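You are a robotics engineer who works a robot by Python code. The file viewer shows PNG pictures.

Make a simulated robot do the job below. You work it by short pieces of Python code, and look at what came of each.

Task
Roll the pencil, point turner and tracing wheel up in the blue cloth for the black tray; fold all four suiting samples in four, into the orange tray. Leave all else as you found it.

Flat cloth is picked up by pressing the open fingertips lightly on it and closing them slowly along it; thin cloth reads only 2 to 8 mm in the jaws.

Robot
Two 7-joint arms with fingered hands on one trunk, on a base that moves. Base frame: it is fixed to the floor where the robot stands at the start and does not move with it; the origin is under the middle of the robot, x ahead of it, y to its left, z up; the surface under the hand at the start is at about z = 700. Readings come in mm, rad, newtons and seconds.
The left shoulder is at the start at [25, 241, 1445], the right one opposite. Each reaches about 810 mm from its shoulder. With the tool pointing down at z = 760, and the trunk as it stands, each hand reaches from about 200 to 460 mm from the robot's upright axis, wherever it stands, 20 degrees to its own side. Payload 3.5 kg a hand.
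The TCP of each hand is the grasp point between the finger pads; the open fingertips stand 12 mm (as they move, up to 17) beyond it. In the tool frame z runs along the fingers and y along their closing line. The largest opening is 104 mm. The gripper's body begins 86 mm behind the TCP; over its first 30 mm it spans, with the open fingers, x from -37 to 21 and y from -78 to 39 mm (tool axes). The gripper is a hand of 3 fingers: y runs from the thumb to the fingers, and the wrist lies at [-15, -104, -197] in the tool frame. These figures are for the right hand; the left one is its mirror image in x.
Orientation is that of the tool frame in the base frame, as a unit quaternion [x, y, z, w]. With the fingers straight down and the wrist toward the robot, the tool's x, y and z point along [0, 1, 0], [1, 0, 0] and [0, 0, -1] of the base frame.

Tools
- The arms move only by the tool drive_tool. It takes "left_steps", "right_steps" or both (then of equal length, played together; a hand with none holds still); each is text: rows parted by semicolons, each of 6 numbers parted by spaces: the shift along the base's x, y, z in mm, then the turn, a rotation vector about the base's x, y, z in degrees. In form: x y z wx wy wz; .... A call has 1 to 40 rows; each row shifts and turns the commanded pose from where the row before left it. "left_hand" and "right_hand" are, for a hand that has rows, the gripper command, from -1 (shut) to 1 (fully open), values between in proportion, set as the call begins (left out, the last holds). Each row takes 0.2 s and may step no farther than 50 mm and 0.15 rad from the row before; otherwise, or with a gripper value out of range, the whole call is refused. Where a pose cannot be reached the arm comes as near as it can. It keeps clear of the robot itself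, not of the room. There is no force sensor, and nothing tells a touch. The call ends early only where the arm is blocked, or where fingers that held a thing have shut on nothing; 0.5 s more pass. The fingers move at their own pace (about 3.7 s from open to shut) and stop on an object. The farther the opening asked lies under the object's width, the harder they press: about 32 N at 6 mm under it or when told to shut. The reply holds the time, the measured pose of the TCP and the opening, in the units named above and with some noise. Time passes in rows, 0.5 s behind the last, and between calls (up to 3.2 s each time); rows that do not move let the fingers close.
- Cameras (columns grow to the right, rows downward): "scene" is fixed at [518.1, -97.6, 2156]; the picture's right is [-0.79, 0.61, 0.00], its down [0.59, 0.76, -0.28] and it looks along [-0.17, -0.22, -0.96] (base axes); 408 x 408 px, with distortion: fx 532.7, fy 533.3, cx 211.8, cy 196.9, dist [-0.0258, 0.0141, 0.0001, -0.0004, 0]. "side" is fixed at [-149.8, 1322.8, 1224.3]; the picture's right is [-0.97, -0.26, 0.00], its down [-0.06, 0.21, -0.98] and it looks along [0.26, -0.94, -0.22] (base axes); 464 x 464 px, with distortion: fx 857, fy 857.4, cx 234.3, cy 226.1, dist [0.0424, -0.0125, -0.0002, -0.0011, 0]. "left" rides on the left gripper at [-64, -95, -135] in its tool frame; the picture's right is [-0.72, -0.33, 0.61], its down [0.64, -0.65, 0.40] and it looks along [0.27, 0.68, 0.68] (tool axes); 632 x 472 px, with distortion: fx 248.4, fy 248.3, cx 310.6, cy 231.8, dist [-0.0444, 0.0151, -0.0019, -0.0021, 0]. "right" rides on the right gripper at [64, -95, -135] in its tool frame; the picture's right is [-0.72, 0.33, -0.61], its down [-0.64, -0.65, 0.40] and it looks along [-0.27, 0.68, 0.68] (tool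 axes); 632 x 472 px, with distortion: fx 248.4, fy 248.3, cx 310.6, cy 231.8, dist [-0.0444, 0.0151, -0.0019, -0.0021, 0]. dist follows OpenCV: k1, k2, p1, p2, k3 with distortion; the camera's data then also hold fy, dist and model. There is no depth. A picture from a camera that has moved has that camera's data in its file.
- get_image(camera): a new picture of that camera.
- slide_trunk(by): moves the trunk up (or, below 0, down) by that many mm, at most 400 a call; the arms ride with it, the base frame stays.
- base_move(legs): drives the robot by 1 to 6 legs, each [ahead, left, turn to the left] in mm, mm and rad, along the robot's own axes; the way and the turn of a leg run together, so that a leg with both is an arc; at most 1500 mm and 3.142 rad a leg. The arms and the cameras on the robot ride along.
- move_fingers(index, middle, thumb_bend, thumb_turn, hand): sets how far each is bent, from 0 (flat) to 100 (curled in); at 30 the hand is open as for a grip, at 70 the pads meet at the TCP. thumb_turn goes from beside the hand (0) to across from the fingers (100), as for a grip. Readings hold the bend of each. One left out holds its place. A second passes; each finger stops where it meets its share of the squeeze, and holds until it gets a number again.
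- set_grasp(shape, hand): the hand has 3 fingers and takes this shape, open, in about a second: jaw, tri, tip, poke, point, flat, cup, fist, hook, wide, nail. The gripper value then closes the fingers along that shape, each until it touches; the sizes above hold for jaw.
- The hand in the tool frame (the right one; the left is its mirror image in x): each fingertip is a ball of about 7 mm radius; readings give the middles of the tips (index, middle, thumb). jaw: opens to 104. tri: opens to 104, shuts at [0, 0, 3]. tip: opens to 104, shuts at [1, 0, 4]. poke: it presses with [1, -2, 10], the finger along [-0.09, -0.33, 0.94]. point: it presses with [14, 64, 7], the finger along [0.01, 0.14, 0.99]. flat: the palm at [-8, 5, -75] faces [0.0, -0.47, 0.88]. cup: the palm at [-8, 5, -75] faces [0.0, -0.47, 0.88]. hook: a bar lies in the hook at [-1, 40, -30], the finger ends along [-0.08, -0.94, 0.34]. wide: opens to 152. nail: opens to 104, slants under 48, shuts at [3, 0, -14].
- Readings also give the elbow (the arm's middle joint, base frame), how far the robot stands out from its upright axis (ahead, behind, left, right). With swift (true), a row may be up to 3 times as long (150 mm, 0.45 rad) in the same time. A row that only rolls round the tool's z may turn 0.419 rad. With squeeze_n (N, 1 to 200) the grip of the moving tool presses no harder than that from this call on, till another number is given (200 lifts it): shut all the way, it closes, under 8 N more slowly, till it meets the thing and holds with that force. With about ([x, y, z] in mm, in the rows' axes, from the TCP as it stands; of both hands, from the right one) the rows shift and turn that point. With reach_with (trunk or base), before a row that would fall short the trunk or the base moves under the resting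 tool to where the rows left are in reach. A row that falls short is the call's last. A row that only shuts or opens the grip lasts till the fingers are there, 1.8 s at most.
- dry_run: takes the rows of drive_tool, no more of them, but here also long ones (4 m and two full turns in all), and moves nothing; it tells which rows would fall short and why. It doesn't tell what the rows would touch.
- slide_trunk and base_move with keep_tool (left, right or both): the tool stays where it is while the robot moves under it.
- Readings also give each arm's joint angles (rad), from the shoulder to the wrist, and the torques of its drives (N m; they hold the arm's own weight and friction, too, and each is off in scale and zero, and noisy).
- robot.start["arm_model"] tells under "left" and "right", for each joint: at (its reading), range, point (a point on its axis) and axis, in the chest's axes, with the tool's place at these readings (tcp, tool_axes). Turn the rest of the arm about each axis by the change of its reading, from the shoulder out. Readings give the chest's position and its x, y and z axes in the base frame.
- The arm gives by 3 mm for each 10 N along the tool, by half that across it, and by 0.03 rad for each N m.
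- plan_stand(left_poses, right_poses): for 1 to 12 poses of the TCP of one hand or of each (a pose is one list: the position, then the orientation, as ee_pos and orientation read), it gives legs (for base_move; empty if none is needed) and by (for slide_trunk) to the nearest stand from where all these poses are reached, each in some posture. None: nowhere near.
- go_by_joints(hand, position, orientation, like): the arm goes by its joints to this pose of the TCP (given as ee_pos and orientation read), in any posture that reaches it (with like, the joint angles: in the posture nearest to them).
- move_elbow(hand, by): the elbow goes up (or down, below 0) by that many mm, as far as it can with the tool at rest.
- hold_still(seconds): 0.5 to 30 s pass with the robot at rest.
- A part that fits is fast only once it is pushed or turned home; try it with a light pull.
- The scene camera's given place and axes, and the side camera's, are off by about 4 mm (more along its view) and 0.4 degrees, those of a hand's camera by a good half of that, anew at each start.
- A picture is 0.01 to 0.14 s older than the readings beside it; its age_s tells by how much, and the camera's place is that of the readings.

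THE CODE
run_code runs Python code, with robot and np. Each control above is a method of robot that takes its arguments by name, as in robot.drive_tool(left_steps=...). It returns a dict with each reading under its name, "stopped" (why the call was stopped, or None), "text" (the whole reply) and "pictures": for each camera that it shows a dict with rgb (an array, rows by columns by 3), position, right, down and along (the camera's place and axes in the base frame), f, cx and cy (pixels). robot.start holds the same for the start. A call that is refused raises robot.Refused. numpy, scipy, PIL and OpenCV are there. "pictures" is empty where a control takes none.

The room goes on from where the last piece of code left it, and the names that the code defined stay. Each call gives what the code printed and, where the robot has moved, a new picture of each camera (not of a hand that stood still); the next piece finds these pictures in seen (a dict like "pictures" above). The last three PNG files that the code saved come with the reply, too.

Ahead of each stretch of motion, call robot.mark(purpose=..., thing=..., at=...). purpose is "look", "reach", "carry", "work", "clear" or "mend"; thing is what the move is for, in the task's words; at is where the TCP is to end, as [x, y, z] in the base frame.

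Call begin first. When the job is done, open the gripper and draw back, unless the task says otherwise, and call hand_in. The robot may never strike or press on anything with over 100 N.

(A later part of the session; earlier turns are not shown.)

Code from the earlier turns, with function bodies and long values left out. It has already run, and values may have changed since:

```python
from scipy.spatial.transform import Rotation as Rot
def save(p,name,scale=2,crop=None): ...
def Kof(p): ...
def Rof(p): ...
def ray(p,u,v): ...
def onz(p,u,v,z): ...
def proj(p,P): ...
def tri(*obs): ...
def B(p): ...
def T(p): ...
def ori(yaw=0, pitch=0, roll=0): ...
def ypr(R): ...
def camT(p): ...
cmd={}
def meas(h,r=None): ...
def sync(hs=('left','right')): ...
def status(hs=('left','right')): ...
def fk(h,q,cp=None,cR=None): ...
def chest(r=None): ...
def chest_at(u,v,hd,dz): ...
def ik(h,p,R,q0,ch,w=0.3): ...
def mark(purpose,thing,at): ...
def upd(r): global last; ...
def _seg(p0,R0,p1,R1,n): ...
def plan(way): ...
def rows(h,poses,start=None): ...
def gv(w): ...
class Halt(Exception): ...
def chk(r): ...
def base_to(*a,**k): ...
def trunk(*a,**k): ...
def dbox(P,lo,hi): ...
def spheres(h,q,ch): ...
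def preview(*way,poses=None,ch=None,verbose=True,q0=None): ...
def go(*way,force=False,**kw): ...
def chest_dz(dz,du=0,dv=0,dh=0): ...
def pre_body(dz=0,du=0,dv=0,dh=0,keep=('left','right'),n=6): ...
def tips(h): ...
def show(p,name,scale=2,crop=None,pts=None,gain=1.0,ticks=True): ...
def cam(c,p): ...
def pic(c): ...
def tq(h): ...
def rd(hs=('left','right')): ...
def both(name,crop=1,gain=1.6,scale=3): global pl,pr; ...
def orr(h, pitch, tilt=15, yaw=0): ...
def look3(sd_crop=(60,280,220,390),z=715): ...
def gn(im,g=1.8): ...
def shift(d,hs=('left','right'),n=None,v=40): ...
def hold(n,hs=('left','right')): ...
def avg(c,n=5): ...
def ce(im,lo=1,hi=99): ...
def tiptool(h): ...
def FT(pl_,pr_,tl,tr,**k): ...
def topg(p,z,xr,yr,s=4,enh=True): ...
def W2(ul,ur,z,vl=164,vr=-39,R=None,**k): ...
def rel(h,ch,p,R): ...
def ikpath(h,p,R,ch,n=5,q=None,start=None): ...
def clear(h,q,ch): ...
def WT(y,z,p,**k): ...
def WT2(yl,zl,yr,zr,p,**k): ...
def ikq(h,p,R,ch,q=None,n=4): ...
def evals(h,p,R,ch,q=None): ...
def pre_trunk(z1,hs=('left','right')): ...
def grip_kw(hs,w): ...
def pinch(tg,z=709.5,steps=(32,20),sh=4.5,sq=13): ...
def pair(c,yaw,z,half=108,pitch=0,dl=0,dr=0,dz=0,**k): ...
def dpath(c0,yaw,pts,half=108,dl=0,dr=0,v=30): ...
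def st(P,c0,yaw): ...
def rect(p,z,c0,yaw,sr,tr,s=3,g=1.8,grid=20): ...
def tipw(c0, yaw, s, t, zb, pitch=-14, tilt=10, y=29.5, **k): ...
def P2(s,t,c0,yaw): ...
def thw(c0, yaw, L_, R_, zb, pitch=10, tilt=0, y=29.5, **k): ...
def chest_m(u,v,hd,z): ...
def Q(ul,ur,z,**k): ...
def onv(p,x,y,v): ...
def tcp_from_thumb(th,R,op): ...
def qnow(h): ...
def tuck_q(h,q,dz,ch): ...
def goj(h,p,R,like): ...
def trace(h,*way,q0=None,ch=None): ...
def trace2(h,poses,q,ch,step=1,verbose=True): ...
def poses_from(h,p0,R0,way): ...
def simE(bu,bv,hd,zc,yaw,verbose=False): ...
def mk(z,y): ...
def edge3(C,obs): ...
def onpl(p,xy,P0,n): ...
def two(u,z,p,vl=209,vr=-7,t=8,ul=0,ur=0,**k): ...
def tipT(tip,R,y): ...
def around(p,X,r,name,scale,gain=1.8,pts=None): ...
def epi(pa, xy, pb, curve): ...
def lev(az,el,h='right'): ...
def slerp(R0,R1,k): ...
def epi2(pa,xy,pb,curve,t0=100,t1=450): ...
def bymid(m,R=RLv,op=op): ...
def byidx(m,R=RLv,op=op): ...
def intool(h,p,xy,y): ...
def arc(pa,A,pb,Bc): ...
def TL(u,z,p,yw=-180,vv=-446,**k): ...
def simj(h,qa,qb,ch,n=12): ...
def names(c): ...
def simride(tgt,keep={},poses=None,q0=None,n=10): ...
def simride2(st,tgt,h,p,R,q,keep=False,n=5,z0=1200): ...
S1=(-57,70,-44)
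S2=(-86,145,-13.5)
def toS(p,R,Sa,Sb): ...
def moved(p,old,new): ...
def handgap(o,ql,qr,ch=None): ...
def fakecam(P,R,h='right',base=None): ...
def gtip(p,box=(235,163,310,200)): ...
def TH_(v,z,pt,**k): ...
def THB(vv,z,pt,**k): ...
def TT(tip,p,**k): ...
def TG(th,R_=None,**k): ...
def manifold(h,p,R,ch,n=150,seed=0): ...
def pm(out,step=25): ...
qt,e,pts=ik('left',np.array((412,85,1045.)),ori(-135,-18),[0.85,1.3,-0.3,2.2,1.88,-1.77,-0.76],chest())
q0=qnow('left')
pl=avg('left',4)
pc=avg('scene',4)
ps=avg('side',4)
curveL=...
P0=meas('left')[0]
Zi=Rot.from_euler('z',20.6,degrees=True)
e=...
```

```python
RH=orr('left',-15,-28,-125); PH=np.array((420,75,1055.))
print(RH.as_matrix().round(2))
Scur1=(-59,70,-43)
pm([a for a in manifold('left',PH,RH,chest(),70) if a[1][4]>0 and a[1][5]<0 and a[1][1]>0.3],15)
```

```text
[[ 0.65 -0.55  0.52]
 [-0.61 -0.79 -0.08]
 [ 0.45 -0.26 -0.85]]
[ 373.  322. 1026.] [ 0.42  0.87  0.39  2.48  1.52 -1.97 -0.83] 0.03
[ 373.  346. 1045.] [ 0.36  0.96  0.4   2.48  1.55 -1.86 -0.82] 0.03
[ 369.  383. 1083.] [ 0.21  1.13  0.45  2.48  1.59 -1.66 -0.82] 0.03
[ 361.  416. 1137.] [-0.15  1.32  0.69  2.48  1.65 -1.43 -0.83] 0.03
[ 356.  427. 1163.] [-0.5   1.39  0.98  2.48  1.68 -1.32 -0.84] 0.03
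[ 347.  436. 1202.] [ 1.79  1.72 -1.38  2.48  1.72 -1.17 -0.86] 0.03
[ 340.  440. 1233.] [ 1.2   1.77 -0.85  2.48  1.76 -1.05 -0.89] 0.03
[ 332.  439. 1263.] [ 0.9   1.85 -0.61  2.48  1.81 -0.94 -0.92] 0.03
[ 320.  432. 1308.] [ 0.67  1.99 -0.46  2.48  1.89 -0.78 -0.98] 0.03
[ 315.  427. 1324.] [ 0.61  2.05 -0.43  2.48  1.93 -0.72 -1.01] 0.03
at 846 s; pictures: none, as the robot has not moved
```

```python
PH=np.array((445,45,1055.))
pm([a for a in manifold('left',PH,RH,chest(),70) if a[1][4]>0 and a[1][5]<0 and a[1][1]>0.3],15)
qt,e,pts=ik('left',PH,RH,[0.75,1.05,-0.1,2.3,1.55,-1.6,-0.7],chest()); print(qt.round(2),e,pts[3].round())
q0=qnow('left')
for k in np.linspace(0,1,7):
    q=q0+(qt-q0)*k; t,Rt,pp=fk('left',q,*chest()); print(t.round(),Rt[:,2].round(2),pp[3].round(),clear('left',q,chest()))
p2,R2,q2=simride2(Scur1,S2,'left',PH,RH,qt,keep=True)
```

```text
[ 387.  289. 1025.] [ 0.57  0.81  0.22  2.37  1.4  -1.99 -0.87] 0.02
[ 391.  363. 1096.] [ 0.46  1.16  0.14  2.37  1.53 -1.61 -0.83] 0.14
[ 389.  380. 1123.] [ 0.42  1.27  0.12  2.37  1.57 -1.49 -0.83] 0.14
[ 381.  403. 1182.] [ 0.24  1.49  0.18  2.37  1.64 -1.25 -0.83] 0.14
[ 378.  407. 1200.] [-0.36  1.55  0.75  2.37  1.67 -1.19 -0.84] 0.14
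[ 378.  407. 1204.] [ 1.82  1.58 -1.44  2.37  1.67 -1.17 -0.84] 0.14
[ 375.  410. 1220.] [ 0.58  1.63 -0.23  2.37  1.7  -1.11 -0.85] 0.14
[ 360.  409. 1281.] [ 0.35  1.85 -0.12  2.37  1.8  -0.88 -0.9 ] 0.14
[ 340.  391. 1345.] [ 0.27  2.09 -0.16  2.37  1.97 -0.63 -1.02] 0.14
[ 0.46  1.16  0.14  2.37  1.53 -1.61 -0.83] 0.00010929080890743145 [ 391.  362. 1095.]
[ 436.  168. 1044.] [-0.35  0.13 -0.93] [ 343.  437. 1158.] (251, 'wall', 14)
[ 433.  161. 1039.] [-0.27  0.22 -0.94] [ 345.  432. 1143.] (261, 'wall', 14)
[ 434.  149. 1036.] [-0.15  0.27 -0.95] [ 349.  424. 1128.] (258, 'lamp', 14)
[ 437.  131. 1035.] [ 0.01  0.27 -0.96] [ 357.  413. 1115.] (249, 'lamp', 14)
[ 441.  108. 1037.] [ 0.19  0.22 -0.96] [ 366.  398. 1105.] (242, 'lamp', 14)
[ 444.   79. 1043.] [ 0.37  0.09 -0.92] [ 378.  381. 1098.] (238, 'lamp', 14)
[ 445.   45. 1055.] [ 0.52 -0.08 -0.85] [ 391.  362. 1095.] (236, 'lamp', 14)
left 0.0 [ 445.   45. 1055.] 0.0 (236, 'lamp', 14) [ 389.  362. 1095.] [ 0.44  1.16  0.16  2.37  1.53 -1.62 -0.84]
left 0.2 [ 445.   45. 1055.] 0.0 (236, 'lamp', 14) [ 390.  367. 1102.] [ 0.88  1.06 -0.34  2.26  1.47 -1.59 -0.83]
left 0.4 [ 445.   45. 1055.] 0.0 (236, 'lamp', 14) [ 384.  368. 1105.] [ 1.12  0.89 -0.61  2.12  1.41 -1.58 -0.85]
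left 0.6 [ 445.   45. 1055.] 0.0 (236, 'lamp', 14) [ 372.  376. 1120.] [ 1.29  0.73 -0.83  1.97  1.39 -1.52 -0.89]
left 0.8 [ 445.   45. 1055.] 0.0 (236, 'lamp', 14) [ 357.  389. 1153.] [ 1.48  0.6  -1.08  1.8   1.44 -1.38 -0.93]
left 1.0 [ 445.   45. 1055.] 0.0 (236, 'lamp', 14) [ 336.  396. 1190.] [ 1.65  0.44 -1.3   1.61  1.55 -1.24 -1.01]
at 846 s; pictures: none, as the robot has not moved
```

```python
qt,e,pts=ik('left',PH,RH,[0.52,1.03,0.15,2.37,1.48,-1.75,-0.84],chest()); print(qt.round(2),e,pts[3].round())
mark('carry','red suiting sample',tuple(PH))
goj('left',PH,RH,qt); status(['left'])
if qnow('left')[1]<1.3 and qnow('left')[0]>0.2:
    base_to(*S2,keep='left'); status(['left','right'])
pl=avg('left',4); pc=avg('scene',4); ps=avg('side',4); pr=avg('right',4)
show(pl,'l.png',4,(255,155,495,375),gain=1.8); around(ps,(445,45,900),125,'s.png',4,2.0); around(pc,(445,45,900),60,'c.png',8,1.6)
```

```text
[ 0.5   1.03  0.16  2.37  1.48 -1.75 -0.84] 6.2825938171347635e-06 [ 391.  339. 1066.]
left pos [ 445.    45.4 1055.3] ypr [-125.2  -14.9   27.9] err [0. 0. 0.] w 0.0 elbow [ 391.  345. 1074.] q [ 0.49  1.06  0.16  2.37  1.5  -1.72 -0.84]
t 848.3 base [-59.  70.] -43.0 chest [ -25.   41. 1200.] stopped None
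left pos [ 444.    44.1 1055.1] ypr [-125.   -15.1   28.1] err [0. 0. 0.] w 0.0 elbow [ 320.  345. 1097.] q [ 1.29  0.22 -0.77  1.61  1.16 -1.66 -1.09]
right pos [170.1 -82.1 796.8] ypr [44.4  4.8  0.1] err [0. 0. 0.] w 31.3 elbow [-109. -362. 1043.] q [ 0.22  1.1  -0.84  2.32  0.69 -0.71  0.04]
t 853.1 base [-85. 151.] -13.6 chest [ -41.  136. 1200.] stopped None
at 853 s; pictures: scene, right, left, side, l.png, s.png, c.png
```

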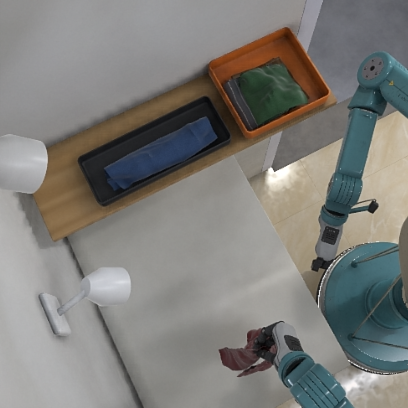

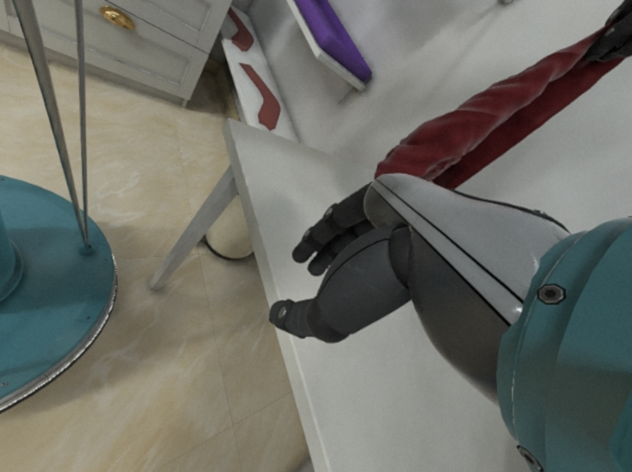

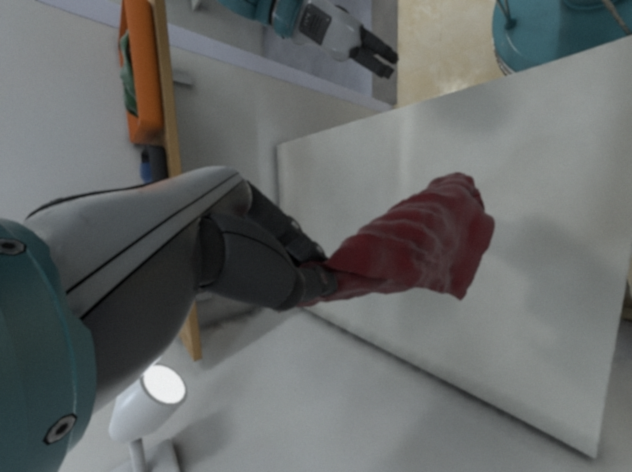

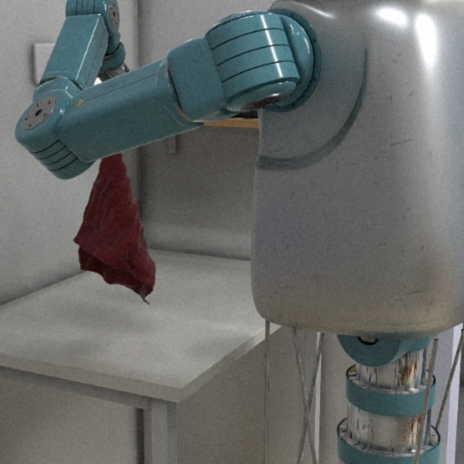

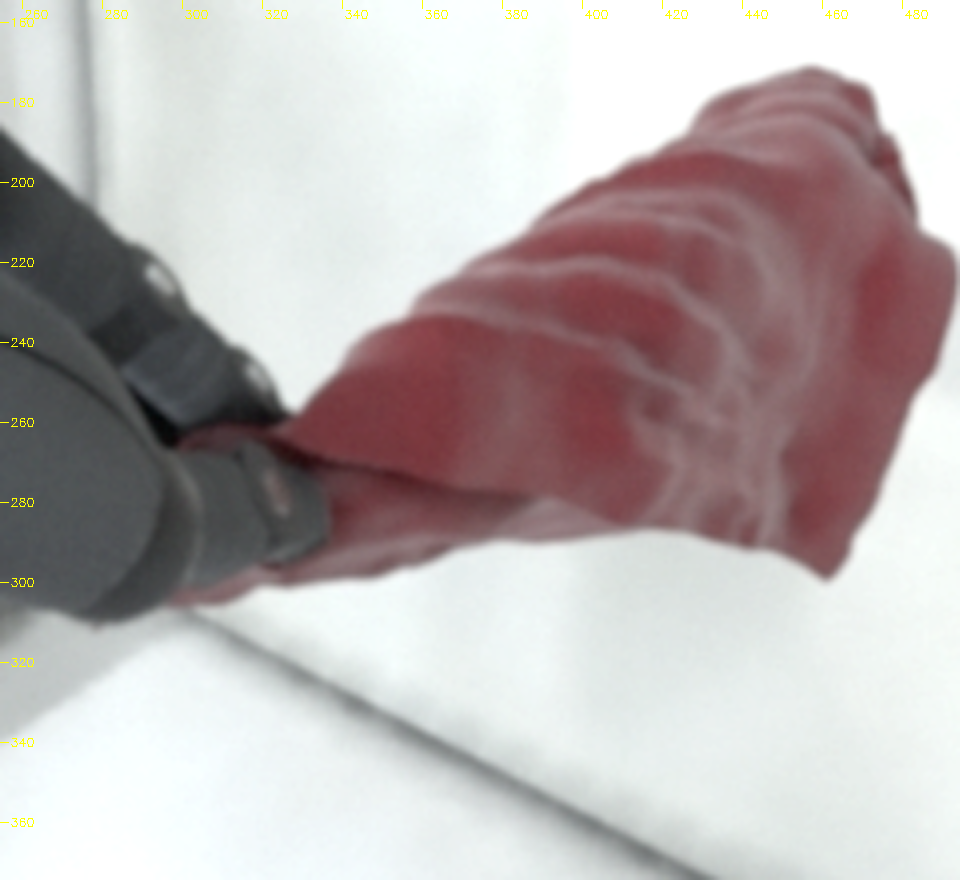

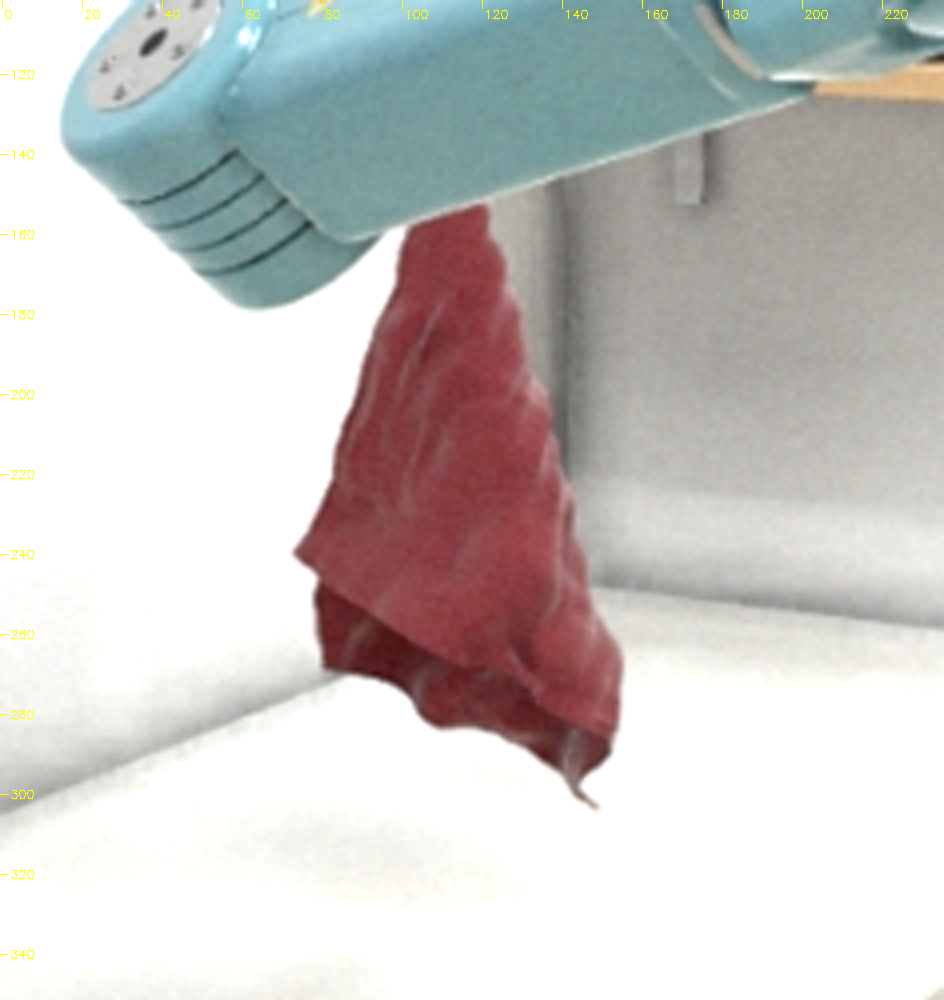

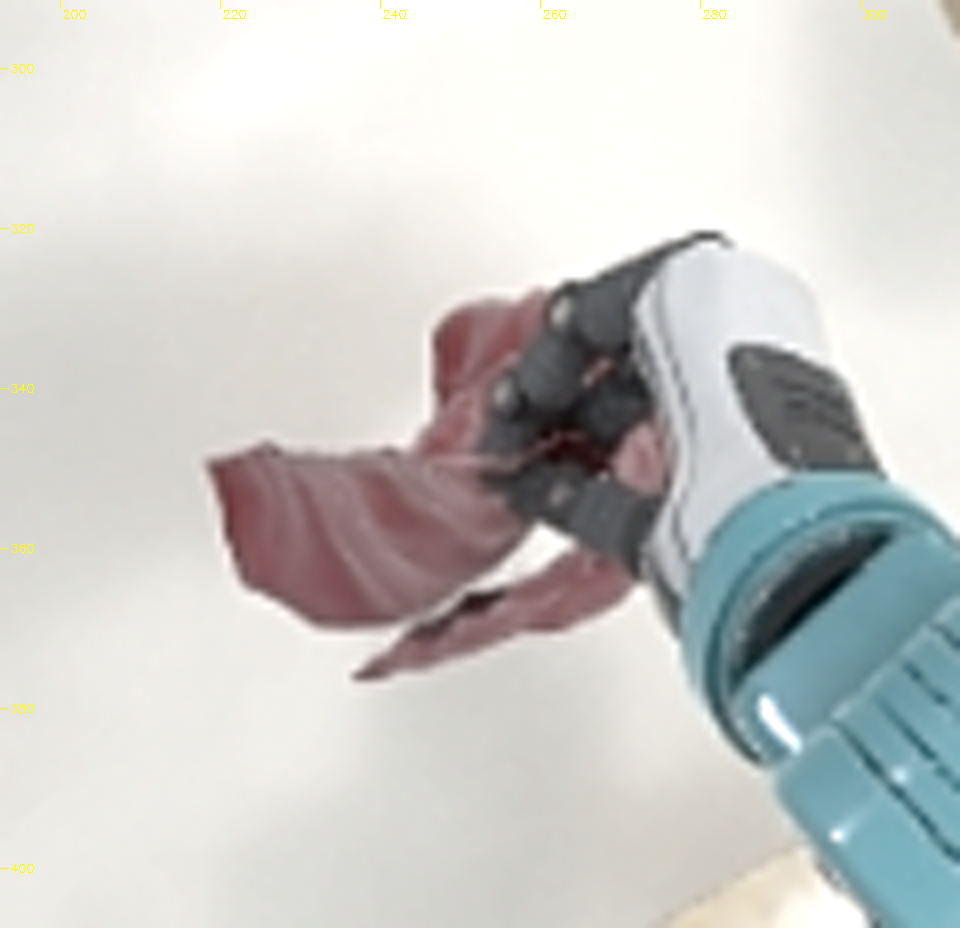

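```python
Scur=(-85,151,-13.6)
print('A',tri((ps,73,239.5),(pl,461.5,299),(pc,236.7,376.2)), tri((ps,73,239.5),(pl,461.5,299)), tri((pc,236.7,376.2),(pl,461.5,299)))
print('L corner',tri((ps,80,268),(pc,218.3,349.3)))
top=[(461.5,299),(448,292),(425,287),(410,286),(390,278),(365,276),(335,269)]
bot=[(461.5,299),(466,293),(475,275),(484,252),(488,246),(494,224)]
for xy in [(77,233),(83,222),(87,205),(93,183),(99,168)]: print('top',xy,epi2(ps,xy,pl,top,1100,1500))
for xy in [(80,246),(90,252),(100,260),(112,266),(120,269)]: print('bot',xy,epi2(ps,xy,pl,bot,1100,1500))
for xy in [(220,358),(223,364),(232,369.5),(240,370),(248,366),(256,360)]:
    o,d=ray(pc,*xy); print(xy,[onz(pc,*xy,z).round() for z in (830,880)])
```

```text
A (array([503.9,  76.9, 878. ]), [1.0, 4.1, 4.4]) (array([503. ,  80.9, 879.9]), [1.2, 1.2]) (array([504.6,  76.2, 872.5]), [4.0, 4.0])
L corner (array([523. ,  10. , 809.4]), [14.7, 14.7])
top (77, 233) (array([481.5,  95.8, 896.6]), 16.4, array([461.5, 299. ]))
top (83, 222) (array([475.1,  86.2, 914.6]), 11.5, array([450.8, 293.4]))
top (87, 205) (array([472.,  77., 943.]), 3.2, array([433.3, 288.8]))
top (93, 183) (array([462.1,  71. , 981.1]), 0.1, array([406.9, 284.8]))
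top (99, 168) (array([ 449.7,   69.5, 1007.6]), 0.1, array([388.1, 277.8]))
bot (80, 246) (array([475.2,  97.4, 874.7]), 6.7, array([475.7, 273.2]))
bot (90, 252) (array([457.8,  93.5, 865. ]), 0.2, array([481.9, 257.3]))
bot (100, 260) (array([434.9,  97.6, 854.4]), 0.1, array([490.9, 235.3]))
bot (112, 266) (array([414.5,  92.3, 844.9]), 10.1, array([494., 224.]))
bot (120, 269) (array([403.7,  84.5, 838.9]), 21.9, array([494., 224.]))
(220, 358) [array([517.,  21., 830.]), array([518.,  20., 880.])]
(223, 364) [array([517.,  36., 830.]), array([518.,  35., 880.])]
(232, 369.5) [array([504.,  57., 830.]), array([505.,  55., 880.])]
(240, 370) [array([488.,  67., 830.]), array([489.,  64., 880.])]
(248, 366) [array([466.,  68., 830.]), array([469.,  65., 880.])]
(256, 360) [array([443.,  64., 830.]), array([446.,  62., 880.])]
at 853 s; pictures: none, as the robot has not moved
```

```python
for xy in [(77,233),(83,222),(87,205),(93,183),(99,168)]: print('top',xy,epi2(ps,xy,pl,top,1400,1700))
for xy in [(80,246),(90,252),(100,260)]: print('bot',xy,epi2(ps,xy,pl,bot,1400,1700))
plR2,psR2,pcR2,mR2=pl,ps,pc,meas('left')
PH2=np.array((382,112,1062.)); RH2=orr('left',-15,-28,-170)
Z=Rot.from_euler('z',-45,degrees=True); A=Z.apply(np.array([504,79,879.])-meas('left')[0])+PH2; print(A)
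RP=lev(115,-24); M=RP.as_matrix(); Pp=A+22*M[:,2]+18*M[:,0]; print(Pp)
w=[dict(left=((420,72,1058),orr('left',-15,-28,-143)),right=((290,-85,850),slerp(cmd['right'][1],RP,0.35)),v=30),
   dict(left=((390,104,1061),orr('left',-15,-28,-165)),right=((425,-45,910),slerp(cmd['right'][1],RP,0.75)),v=30),
   dict(left=(PH2,RH2),right=(Pp-80*M[:,2],RP),v=22)]
preview(*w); print(handgap(plan(w),qnow('left'),qnow('right')))
w2=w+[dict(right=(Pp,RP))]; preview(*w2); print(handgap(plan(w2),qnow('left'),qnow('right'))[-3:])
print(robot.dry_run(**{h+'_steps':rows(h,plan(w2)[h]) for h in ('left','right')})['text'])
```

```text
top (77, 233) (array([496.9,  75. , 890.8]), 0.1, array([451.8, 294. ]))
top (83, 222) (array([488.6,  67.6, 909.8]), 0.2, array([438. , 289.8]))
top (87, 205) (array([475.7,  71.8, 941.8]), 0.2, array([428.5, 287.8]))
top (93, 183) (array([462.1,  71. , 981.1]), 0.1, array([406.9, 284.8]))
top (99, 168) (array([ 449.7,   69.5, 1007.6]), 0.1, array([388.1, 277.8]))
bot (80, 246) (array([481.5,  88.8, 872.1]), 0.0, array([472.9, 279.2]))
bot (90, 252) (array([457.8,  93.5, 865. ]), 0.2, array([481.9, 257.3]))
bot (100, 260) (array([434.9,  97.6, 854.4]), 0.1, array([490.9, 235.3]))
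[449.09116016  94.29114978 885.9       ]
[437.50328031 119.14143831 893.39561209]
left 16 rows; clearance (246, 'lamp', 14, 0) ik err 0.0 end elbow [ 321.  410. 1109.] q [ 1.31  0.44 -0.78  1.7   1.71 -1.81 -1.74] ext 426
right 16 rows; clearance (-30, 'shelf', 5, 5) ik err 0.0 end elbow [ 181. -175. 1059.] q [ 1.17  0.11 -0.95  0.58  2.12 -1.15 -0.31] ext 572
[(269, 14, 14), (252, 14, 14), (239, 14, 14), (231, 14, 14), (228, 14, 14), (224, 14, 14), (224, 14, 14), (227, 14, 14), (233, 14, 14), (242, 14, 14), (250, 14, 15), (239, 14, 15), (229, 14, 15), (220, 14, 15), (212, 14, 15), (204, 14, 15)]
left 18 rows; clearance (246, 'lamp', 14, 0) ik err 0.0 end elbow [ 321.  410. 1109.] q [ 1.31  0.44 -0.78  1.7   1.71 -1.81 -1.74] ext 426
right 18 rows; clearance (-30, 'shelf', 5, 5) ik err 0.0 end elbow [ 159. -169. 1021.] q [ 1.03  0.11 -1.01  0.83  2.05 -0.95 -0.21] ext 554
[(204, 14, 15), (178, 14, 15), (157, 14, 15)]
every row is in reach
left fingertips at the last pose, as now bent (base frame): [[392.0, 43.0, 1054.0], [395.0, 30.0, 1063.0], [400.0, 41.0, 1060.0]]
right fingertips at the last pose, as now bent (base frame): [[473.0, 50.0, 897.0], [474.0, 43.0, 882.0], [427.0, 35.0, 892.0]]
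at 853 s; pictures: scene, side
```

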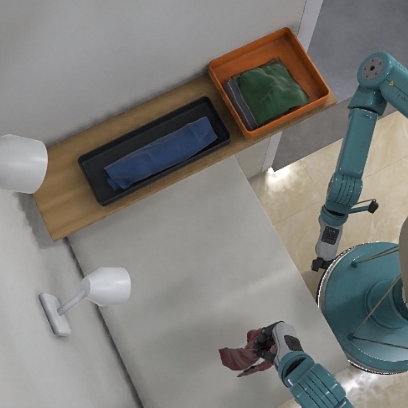

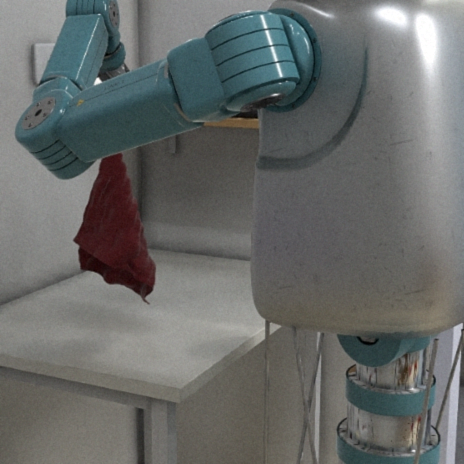

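```python
PH2=np.array((365,135,1062.))
A=Z.apply(np.array([504,79,879.])-meas('left')[0])+PH2; Pp=A+22*M[:,2]+18*M[:,0]; print(A,Pp)
R0=cmd['right'][1]
for via1,via2,k1,k2 in [((262,-20,825),(385,10,895),0.15,0.6),((250,-5,815),(380,15,885),0.1,0.55),((240,-10,800),(370,5,860),0.1,0.5)]:
    w=[dict(left=((410,85,1058),orr('left',-15,-28,-146)),right=(via1,slerp(R0,RP,k1)),v=22),
       dict(left=((375,125,1061),orr('left',-15,-28,-165)),right=(via2,slerp(R0,RP,k2)),v=26),
       dict(left=(PH2,RH2),right=(Pp-80*M[:,2],RP),v=22)]
    preview(*w)
trace('right',*w)
```

```text
[432.09116016 117.29114978 885.9       ] [420.50328031 142.14143831 893.39561209]
left 17 rows; clearance (247, 'lamp', 14, 0) ik err 0.0 end elbow [ 315.  436. 1106.] q [ 1.28  0.53 -0.76  1.82  1.77 -1.8  -1.7 ] ext 402
right 17 rows; clearance (-14, 'shelf', 5, 6) ik err 0.0 end elbow [ 162. -182. 1031.] q [ 1.06  0.14 -0.85  0.83  1.94 -1.09 -0.16] ext 554
left 17 rows; clearance (247, 'lamp', 14, 0) ik err 0.0 end elbow [ 315.  436. 1106.] q [ 1.28  0.53 -0.76  1.82  1.77 -1.8  -1.7 ] ext 402
right 17 rows; clearance (-18, 'shelf', 5, 6) ik err 0.0 end elbow [ 162. -181. 1031.] q [ 1.06  0.14 -0.84  0.83  1.94 -1.1  -0.16] ext 554
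left 17 rows; clearance (250, 'lamp', 14, 0) ik err 0.0 end elbow [ 315.  435. 1106.] q [ 1.28  0.52 -0.76  1.82  1.76 -1.8  -1.7 ] ext 402
right 17 rows; clearance (-21, 'shelf', 5, 6) ik err 0.0 end elbow [ 162. -183. 1032.] q [ 1.06  0.14 -0.86  0.83  1.95 -1.09 -0.16] ext 554
[184. -68. 797.] [ -91. -355. 1031.] (38, 'shelf', 7) [ 0.31  1.04 -0.9   2.29  0.7  -0.75  0.07]
[198. -53. 798.] [ -72. -348. 1021.] (34, 'shelf', 5) [ 0.39  0.98 -0.96  2.26  0.71 -0.78  0.1 ]
[212. -39. 799.] [ -52. -341. 1014.] (17, 'shelf', 5) [ 0.48  0.93 -1.02  2.22  0.73 -0.8   0.14]
[226. -24. 799.] [ -33. -334. 1008.] (2, 'shelf', 5) [ 0.55  0.87 -1.07  2.18  0.74 -0.82  0.17]
[240. -10. 800.] [ -13. -326. 1004.] (-9, 'shelf', 5) [ 0.62  0.82 -1.12  2.13  0.75 -0.82  0.21]
[262.  -8. 810.] [   3. -322. 1005.] (-18, 'shelf', 5) [ 0.67  0.78 -1.09  2.05  0.92 -0.82  0.15]
[283.  -5. 820.] [  19. -316. 1007.] (-21, 'shelf', 5) [ 0.72  0.74 -1.07  1.96  1.07 -0.83  0.09]
[305.  -2. 830.] [  35. -309. 1008.] (-18, 'shelf', 5) [ 0.77  0.7  -1.05  1.86  1.21 -0.84  0.04]
[327.   0. 840.] [  52. -301. 1009.] (-12, 'shelf', 5) [ 0.82  0.65 -1.03  1.75  1.34 -0.86 -0.02]
[348.   2. 850.] [  68. -291. 1011.] (-4, 'shelf', 5) [ 0.86  0.59 -1.01  1.63  1.45 -0.89 -0.07]
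[370.   5. 860.] [  85. -279. 1014.] (6, 'shelf', 5) [ 0.9   0.53 -0.99  1.5   1.56 -0.93 -0.12]
[384.  17. 871.] [  99. -265. 1014.] (19, 'shelf', 5) [ 0.93  0.47 -0.97  1.41  1.64 -0.96 -0.13]
[397.  29. 882.] [ 112. -251. 1015.] (32, 'shelf', 5) [ 0.95  0.41 -0.95  1.3   1.71 -0.98 -0.13]
[411.  40. 893.] [ 125. -236. 1017.] (46, 'shelf', 5) [ 0.98  0.35 -0.93  1.2   1.78 -1.01 -0.14]
[424.  52. 904.] [ 137. -220. 1020.] (62, 'shelf', 5) [ 1.    0.29 -0.91  1.08  1.84 -1.03 -0.14]
[438.  64. 915.] [ 150. -202. 1025.] (79, 'shelf', 5) [ 1.03  0.22 -0.88  0.96  1.9  -1.06 -0.15]
[451.  76. 926.] [ 162. -183. 1032.] (98, 'shelf', 5) [ 1.06  0.14 -0.86  0.83  1.95 -1.09 -0.16]
at 853 s; pictures: none, as the robot has not moved
```

```python
for via1,via2,Rv1,Rv2 in [((285,-50,800),(400,10,860),slerp(R0,lev(60,-10),0.6),lev(85,-12)),
                          ((280,-30,790),(400,20,850),slerp(R0,lev(50,-5),0.7),lev(75,-8)),
                          ((270,-10,790),(395,30,850),slerp(R0,lev(45,-5),0.7),lev(70,-8)),
                          ((290,-45,830),(405,5,915),slerp(R0,lev(80,-10),0.5),lev(80,-10)),
                          ((290,-20,800),(400,20,870),slerp(R0,lev(60,0),0.65),lev(80,-5))]:
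    w=[dict(left=((410,85,1058),orr('left',-15,-28,-146)),right=(via1,Rv1),v=24),
       dict(left=((375,125,1061),orr('left',-15,-28,-165)),right=(via2,Rv2),v=26),
       dict(left=(PH2,RH2),right=(Pp-80*M[:,2],RP),v=22)]
    r=preview(*w,verbose=False); print(via1,via2,len(plan(w)['right']),r['right'])
```

```text
(285, -50, 800) (400, 10, 860) 20 ((38, 'shelf', 7, 2), np.float64(0.0016765056289159868))
(280, -30, 790) (400, 20, 850) 23 ((-12, 'shelf', 5, 17), np.float64(0.0006442508628704366))
(270, -10, 790) (395, 30, 850) 24 ((-7, 'shelf', 5, 18), np.float64(5.5765480642515546e-05))
(290, -45, 830) (405, 5, 915) 20 ((22, 'shelf', 7, 3), np.float64(0.0008843936158894651))
(290, -20, 800) (400, 20, 870) 22 ((40, 'shelf', 7, 1), np.float64(0.0010523120778008373))
at 853 s; pictures: none, as the robot has not moved
```

```python
w=[dict(left=((410,85,1058),orr('left',-15,-28,-146)),right=((285,-50,800),slerp(R0,lev(60,-10),0.6)),v=24),
   dict(left=((375,125,1061),orr('left',-15,-28,-165)),right=((400,5,860),lev(86,-12)),v=26),
   dict(left=(PH2,RH2),right=(Pp-80*M[:,2],RP),v=22)]
trace('right',*w); print(handgap(plan(w),qnow('left'),qnow('right')))
```

```text
[183. -79. 797.] [-107. -359. 1040.] (41, 'shelf', 7) [ 0.22  1.08 -0.82  2.27  0.78 -0.63  0.06]
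[196. -75. 798.] [-105. -357. 1036.] (39, 'shelf', 7) [ 0.22  1.07 -0.81  2.21  0.86 -0.56  0.07]
[208. -71. 798.] [-103. -354. 1031.] (38, 'shelf', 7) [ 0.22  1.05 -0.8   2.15  0.95 -0.49  0.07]
[221. -68. 798.] [-101. -350. 1025.] (39, 'shelf', 7) [ 0.23  1.02 -0.8   2.1   1.05 -0.42  0.06]
[234. -64. 799.] [ -98. -346. 1019.] (42, 'shelf', 7) [ 0.24  1.   -0.81  2.04  1.15 -0.36  0.05]
[247. -61. 799.] [ -94. -342. 1013.] (45, 'shelf', 7) [ 0.25  0.97 -0.82  1.99  1.26 -0.29  0.02]
[259. -57. 799.] [ -90. -337. 1007.] (50, 'shelf', 7) [ 0.26  0.94 -0.84  1.93  1.41 -0.23 -0.03]
[272. -54. 800.] [ -87. -330.  999.] (55, 'shelf', 5) [ 0.27  0.9  -0.85  1.88  1.6  -0.18 -0.15]
[285. -50. 800.] [ -92. -312.  980.] (72, 'shelf', 5) [ 0.2   0.82 -0.75  1.83  1.74 -0.2  -0.25]
[304. -41. 810.] [ -77. -302.  970.] (66, 'shelf', 5) [ 0.25  0.76 -0.74  1.77  1.8  -0.27 -0.22]
[323. -32. 820.] [ -60. -292.  962.] (62, 'shelf', 5) [ 0.31  0.7  -0.72  1.71  1.85 -0.34 -0.19]
[342. -22. 830.] [ -42. -281.  956.] (61, 'shelf', 5) [ 0.36  0.64 -0.71  1.64  1.89 -0.41 -0.17]
[362. -13. 840.] [ -24. -268.  950.] (63, 'shelf', 5) [ 0.41  0.58 -0.7   1.56  1.94 -0.46 -0.14]
[381.  -4. 850.] [  -5. -255.  947.] (67, 'shelf', 5) [ 0.46  0.51 -0.7   1.48  1.99 -0.52 -0.12]
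[400.   5. 860.] [  15. -241.  945.] (75, 'shelf', 5) [ 0.51  0.45 -0.69  1.39  2.04 -0.57 -0.1 ]
[410.  19. 873.] [  43. -239.  956.] (69, 'shelf', 5) [ 0.61  0.42 -0.73  1.33  1.99 -0.66 -0.06]
[421.  33. 886.] [  72. -234.  970.] (65, 'shelf', 5) [ 0.73  0.38 -0.78  1.25  1.98 -0.75 -0.05]
[431.  48. 900.] [ 103. -226.  990.] (63, 'shelf', 5) [ 0.85  0.33 -0.85  1.14  2.   -0.84 -0.07]
[441.  62. 913.] [ 135. -213. 1013.] (69, 'shelf', 5) [ 0.98  0.27 -0.92  1.01  2.04 -0.93 -0.12]
[451.  76. 926.] [ 165. -192. 1042.] (88, 'shelf', 5) [ 1.11  0.18 -1.01  0.83  2.11 -1.03 -0.19]
[(283, 14, 14), (280, 14, 14), (278, 14, 14), (278, 14, 14), (280, 14, 14), (284, 14, 14), (289, 14, 14), (295, 14, 14), (302, 14, 14), (297, 14, 14), (292, 14, 15), (283, 14, 15), (277, 14, 15), (273, 14, 15), (273, 14, 15), (257, 14, 15), (242, 14, 15), (228, 14, 15), (215, 14, 15), (204, 14, 15)]
at 853 s; pictures: none, as the robot has not moved
```

```python
mark('reach','red suiting sample',tuple(Pp))
go(w[0],R=26); status(['right'])
res=preview(*w[1:])
if res['right'][0][0]>25:
    go(*w[1:]); status(['left','right'])
    pl=avg('left',4); pc=avg('scene',4); ps=avg('side',4); pr=avg('right',4)
    show(pr,'r.png',4,(200,150,460,390),gain=2.0); around(ps,(400,110,900),125,'s.png',4,2.0); show(pl,'l.png',4,(290,130,540,375),gain=1.8)
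```

```text
right pos [284.9 -50.2 800.2] ypr [-2.2 15.4 49.8] err [-0.1 -0.2  0.2] w 25.1 elbow [ -92. -315.  981.] q [ 0.21  0.83 -0.77  1.83  1.79 -0.18 -0.3 ]
t 855.7 base [-85. 151.] -13.6 chest [ -41.  136. 1200.] stopped None
left 11 rows; clearance (292, 'wall', 11, 0) ik err 0.0 end elbow [ 315.  435. 1105.] q [ 1.28  0.52 -0.76  1.82  1.76 -1.8  -1.69] ext 402
right 11 rows; clearance (56, 'shelf', 5, 2) ik err 0.0 end elbow [ 166. -193. 1043.] q [ 1.12  0.18 -1.03  0.83  2.13 -1.02 -0.2 ] ext 554
left pos [ 364.6  135.4 1061.6] ypr [-170.1  -14.9   28.1] err [-0.4  0.4 -0.4] w 0.0 elbow [ 316.  444. 1116.] q [ 1.32  0.56 -0.83  1.82  1.8  -1.74 -1.71]
right pos [451.5  76.2 926.7] ypr [25.1  0.1 66. ] err [0.1 0.3 0.8] w 25.1 elbow [ 164. -185. 1036.] q [ 1.08  0.16 -0.92  0.82  2.02 -1.07 -0.17]
t 859.1 base [-85. 151.] -13.6 chest [ -41.  136. 1200.] stopped None
at 859 s; pictures: scene, right, left, side, r.png, s.png, l.png
```

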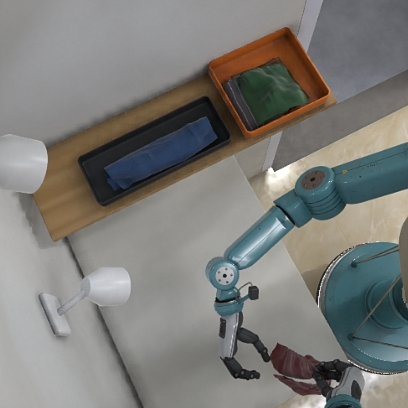

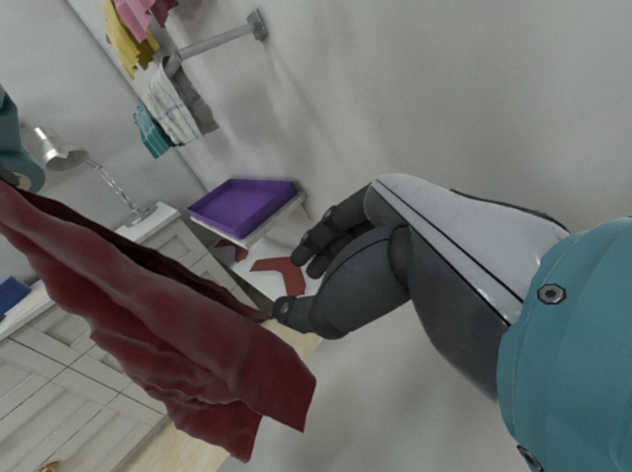

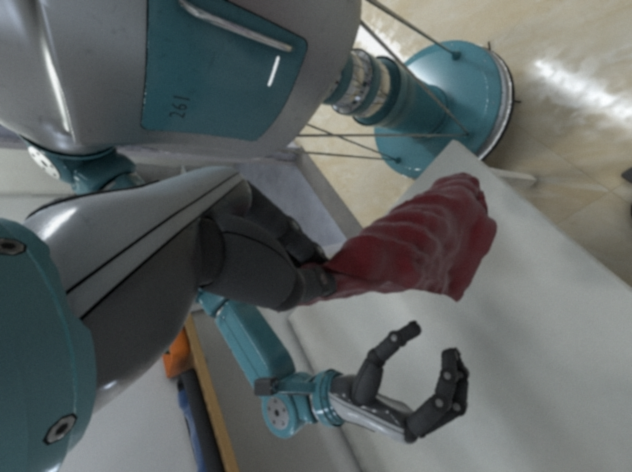

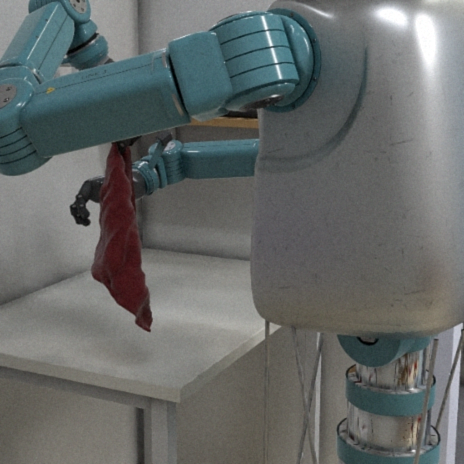

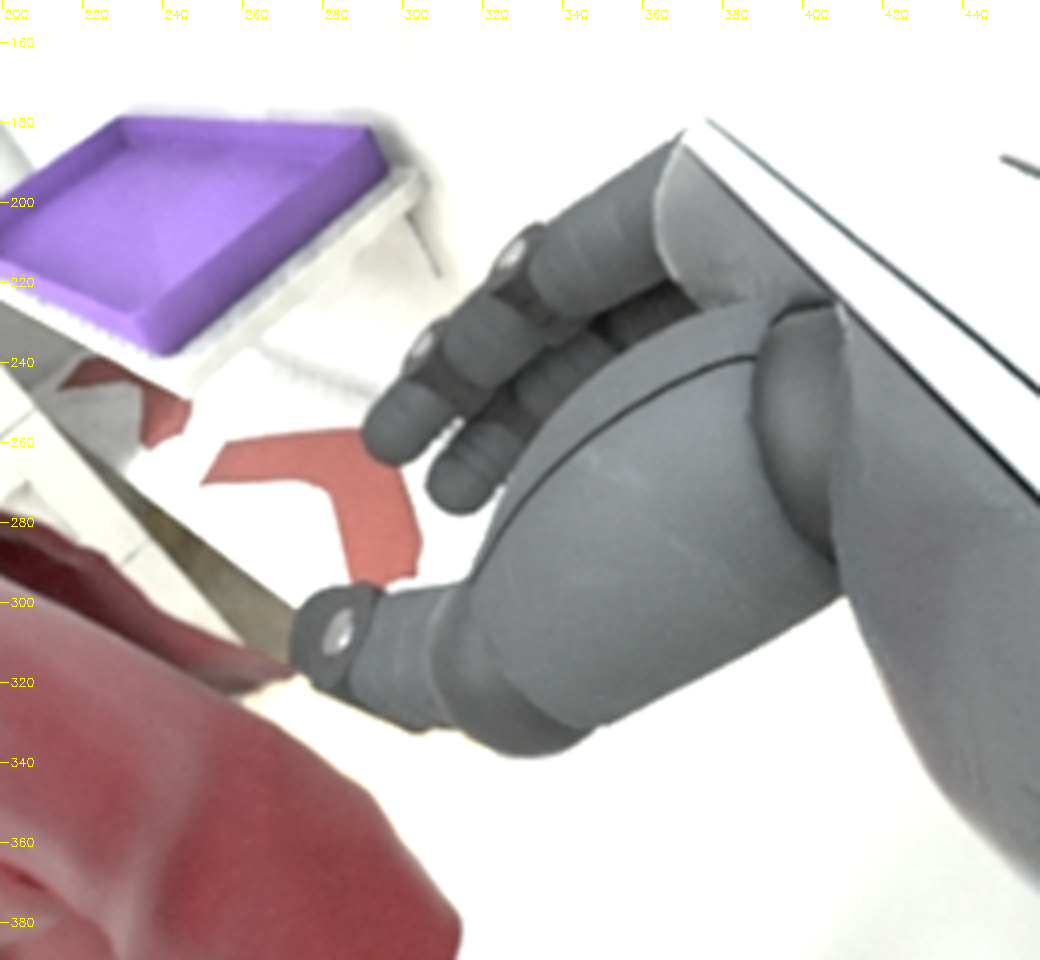

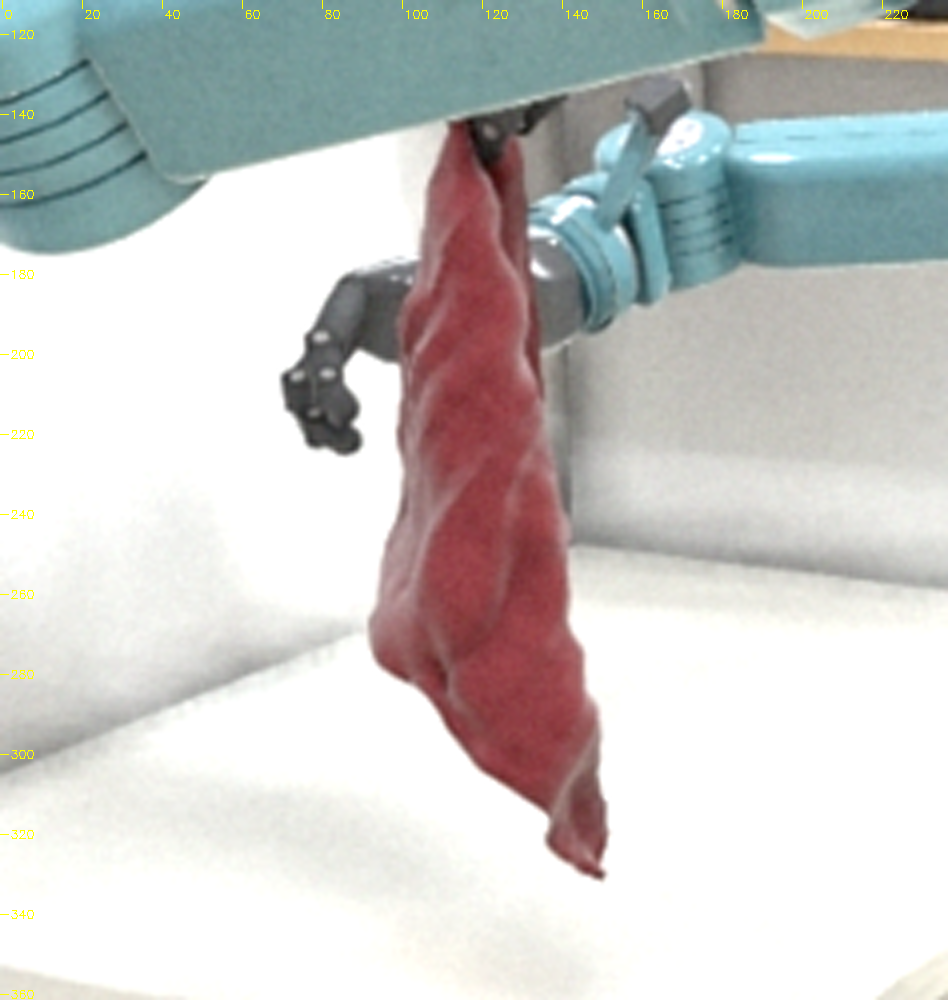

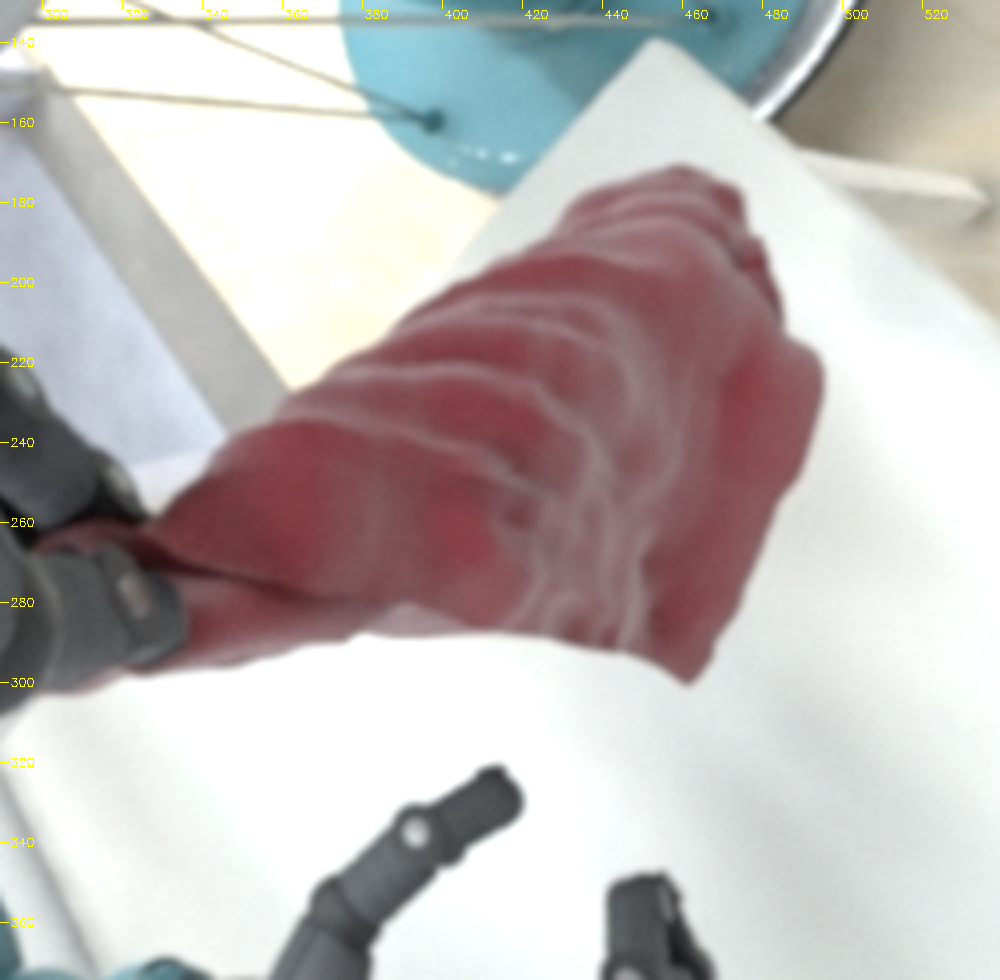

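```python
show(pc,'c.png',10,(225,320,345,408),gain=1.8); show(pr,'r.png',4,(60,200,340,470),gain=2.2)
P,Rm=meas('right')
def rt(X): return Rm.inv().apply(np.array(X)-P).round(1)
X,e=tri((pl,461.5,300),(pr,275,318)); print(X,e,rt(X))
X,e=tri((pl,461.5,300),(pr,275,318),(pc,274,376)); print(X,e,rt(X))
topR=[(275,318),(258,311),(240,303),(228,291),(212,281),(200,277),(170,262),(140,245)]
for xy in [(452,294),(445,291),(435,290),(420,287)]:
    X,e,uv=epi2(pl,xy,pr,topR); print('top',xy,X,e,uv,rt(X))
botR=[(275,318),(257,323)]
for xy in [(466,294),(470,285),(475,275)]:
    X,e,uv=epi2(pl,xy,pr,botR); print('bot',xy,X,e,uv,rt(X))
```

```text
[430.8 115.8 880.8] [3.2, 3.2] [-23.8  -2.   59.4]
[429.4 113.8 881.3] [5.0, 2.1, 3.7] [-23.8  -4.1  58.1]
top (452, 294) [423.3 117.3 892.5] 0.2 [263.7 313.3] [-11.3  -8.1  58.8]
top (445, 291) [416.7 122.2 909.5] 0.0 [244.6 305.1] [  7.2 -12.   58.5]
top (435, 290) [410.7 132.7 942.5] 0.2 [209.5 280.2] [ 42.3 -12.9  56.1]
top (420, 287) [402.1 135.9 965.3] 0.1 [179.2 266.6] [ 65.8 -19.4  52.8]
bot (466, 294) [431.4 121.4 875.1] 3.6 [275. 318.] [-27.1   0.9  66.1]
bot (470, 285) [425.8 129.7 870.4] 0.2 [270.8 319.2] [-27.3  -0.6  77.1]
bot (475, 275) [419.9 139.8 866.3] 0.0 [263.  321.3] [-26.3  -1.7  89.4]
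at 859 s; pictures: c.png, r.png
```

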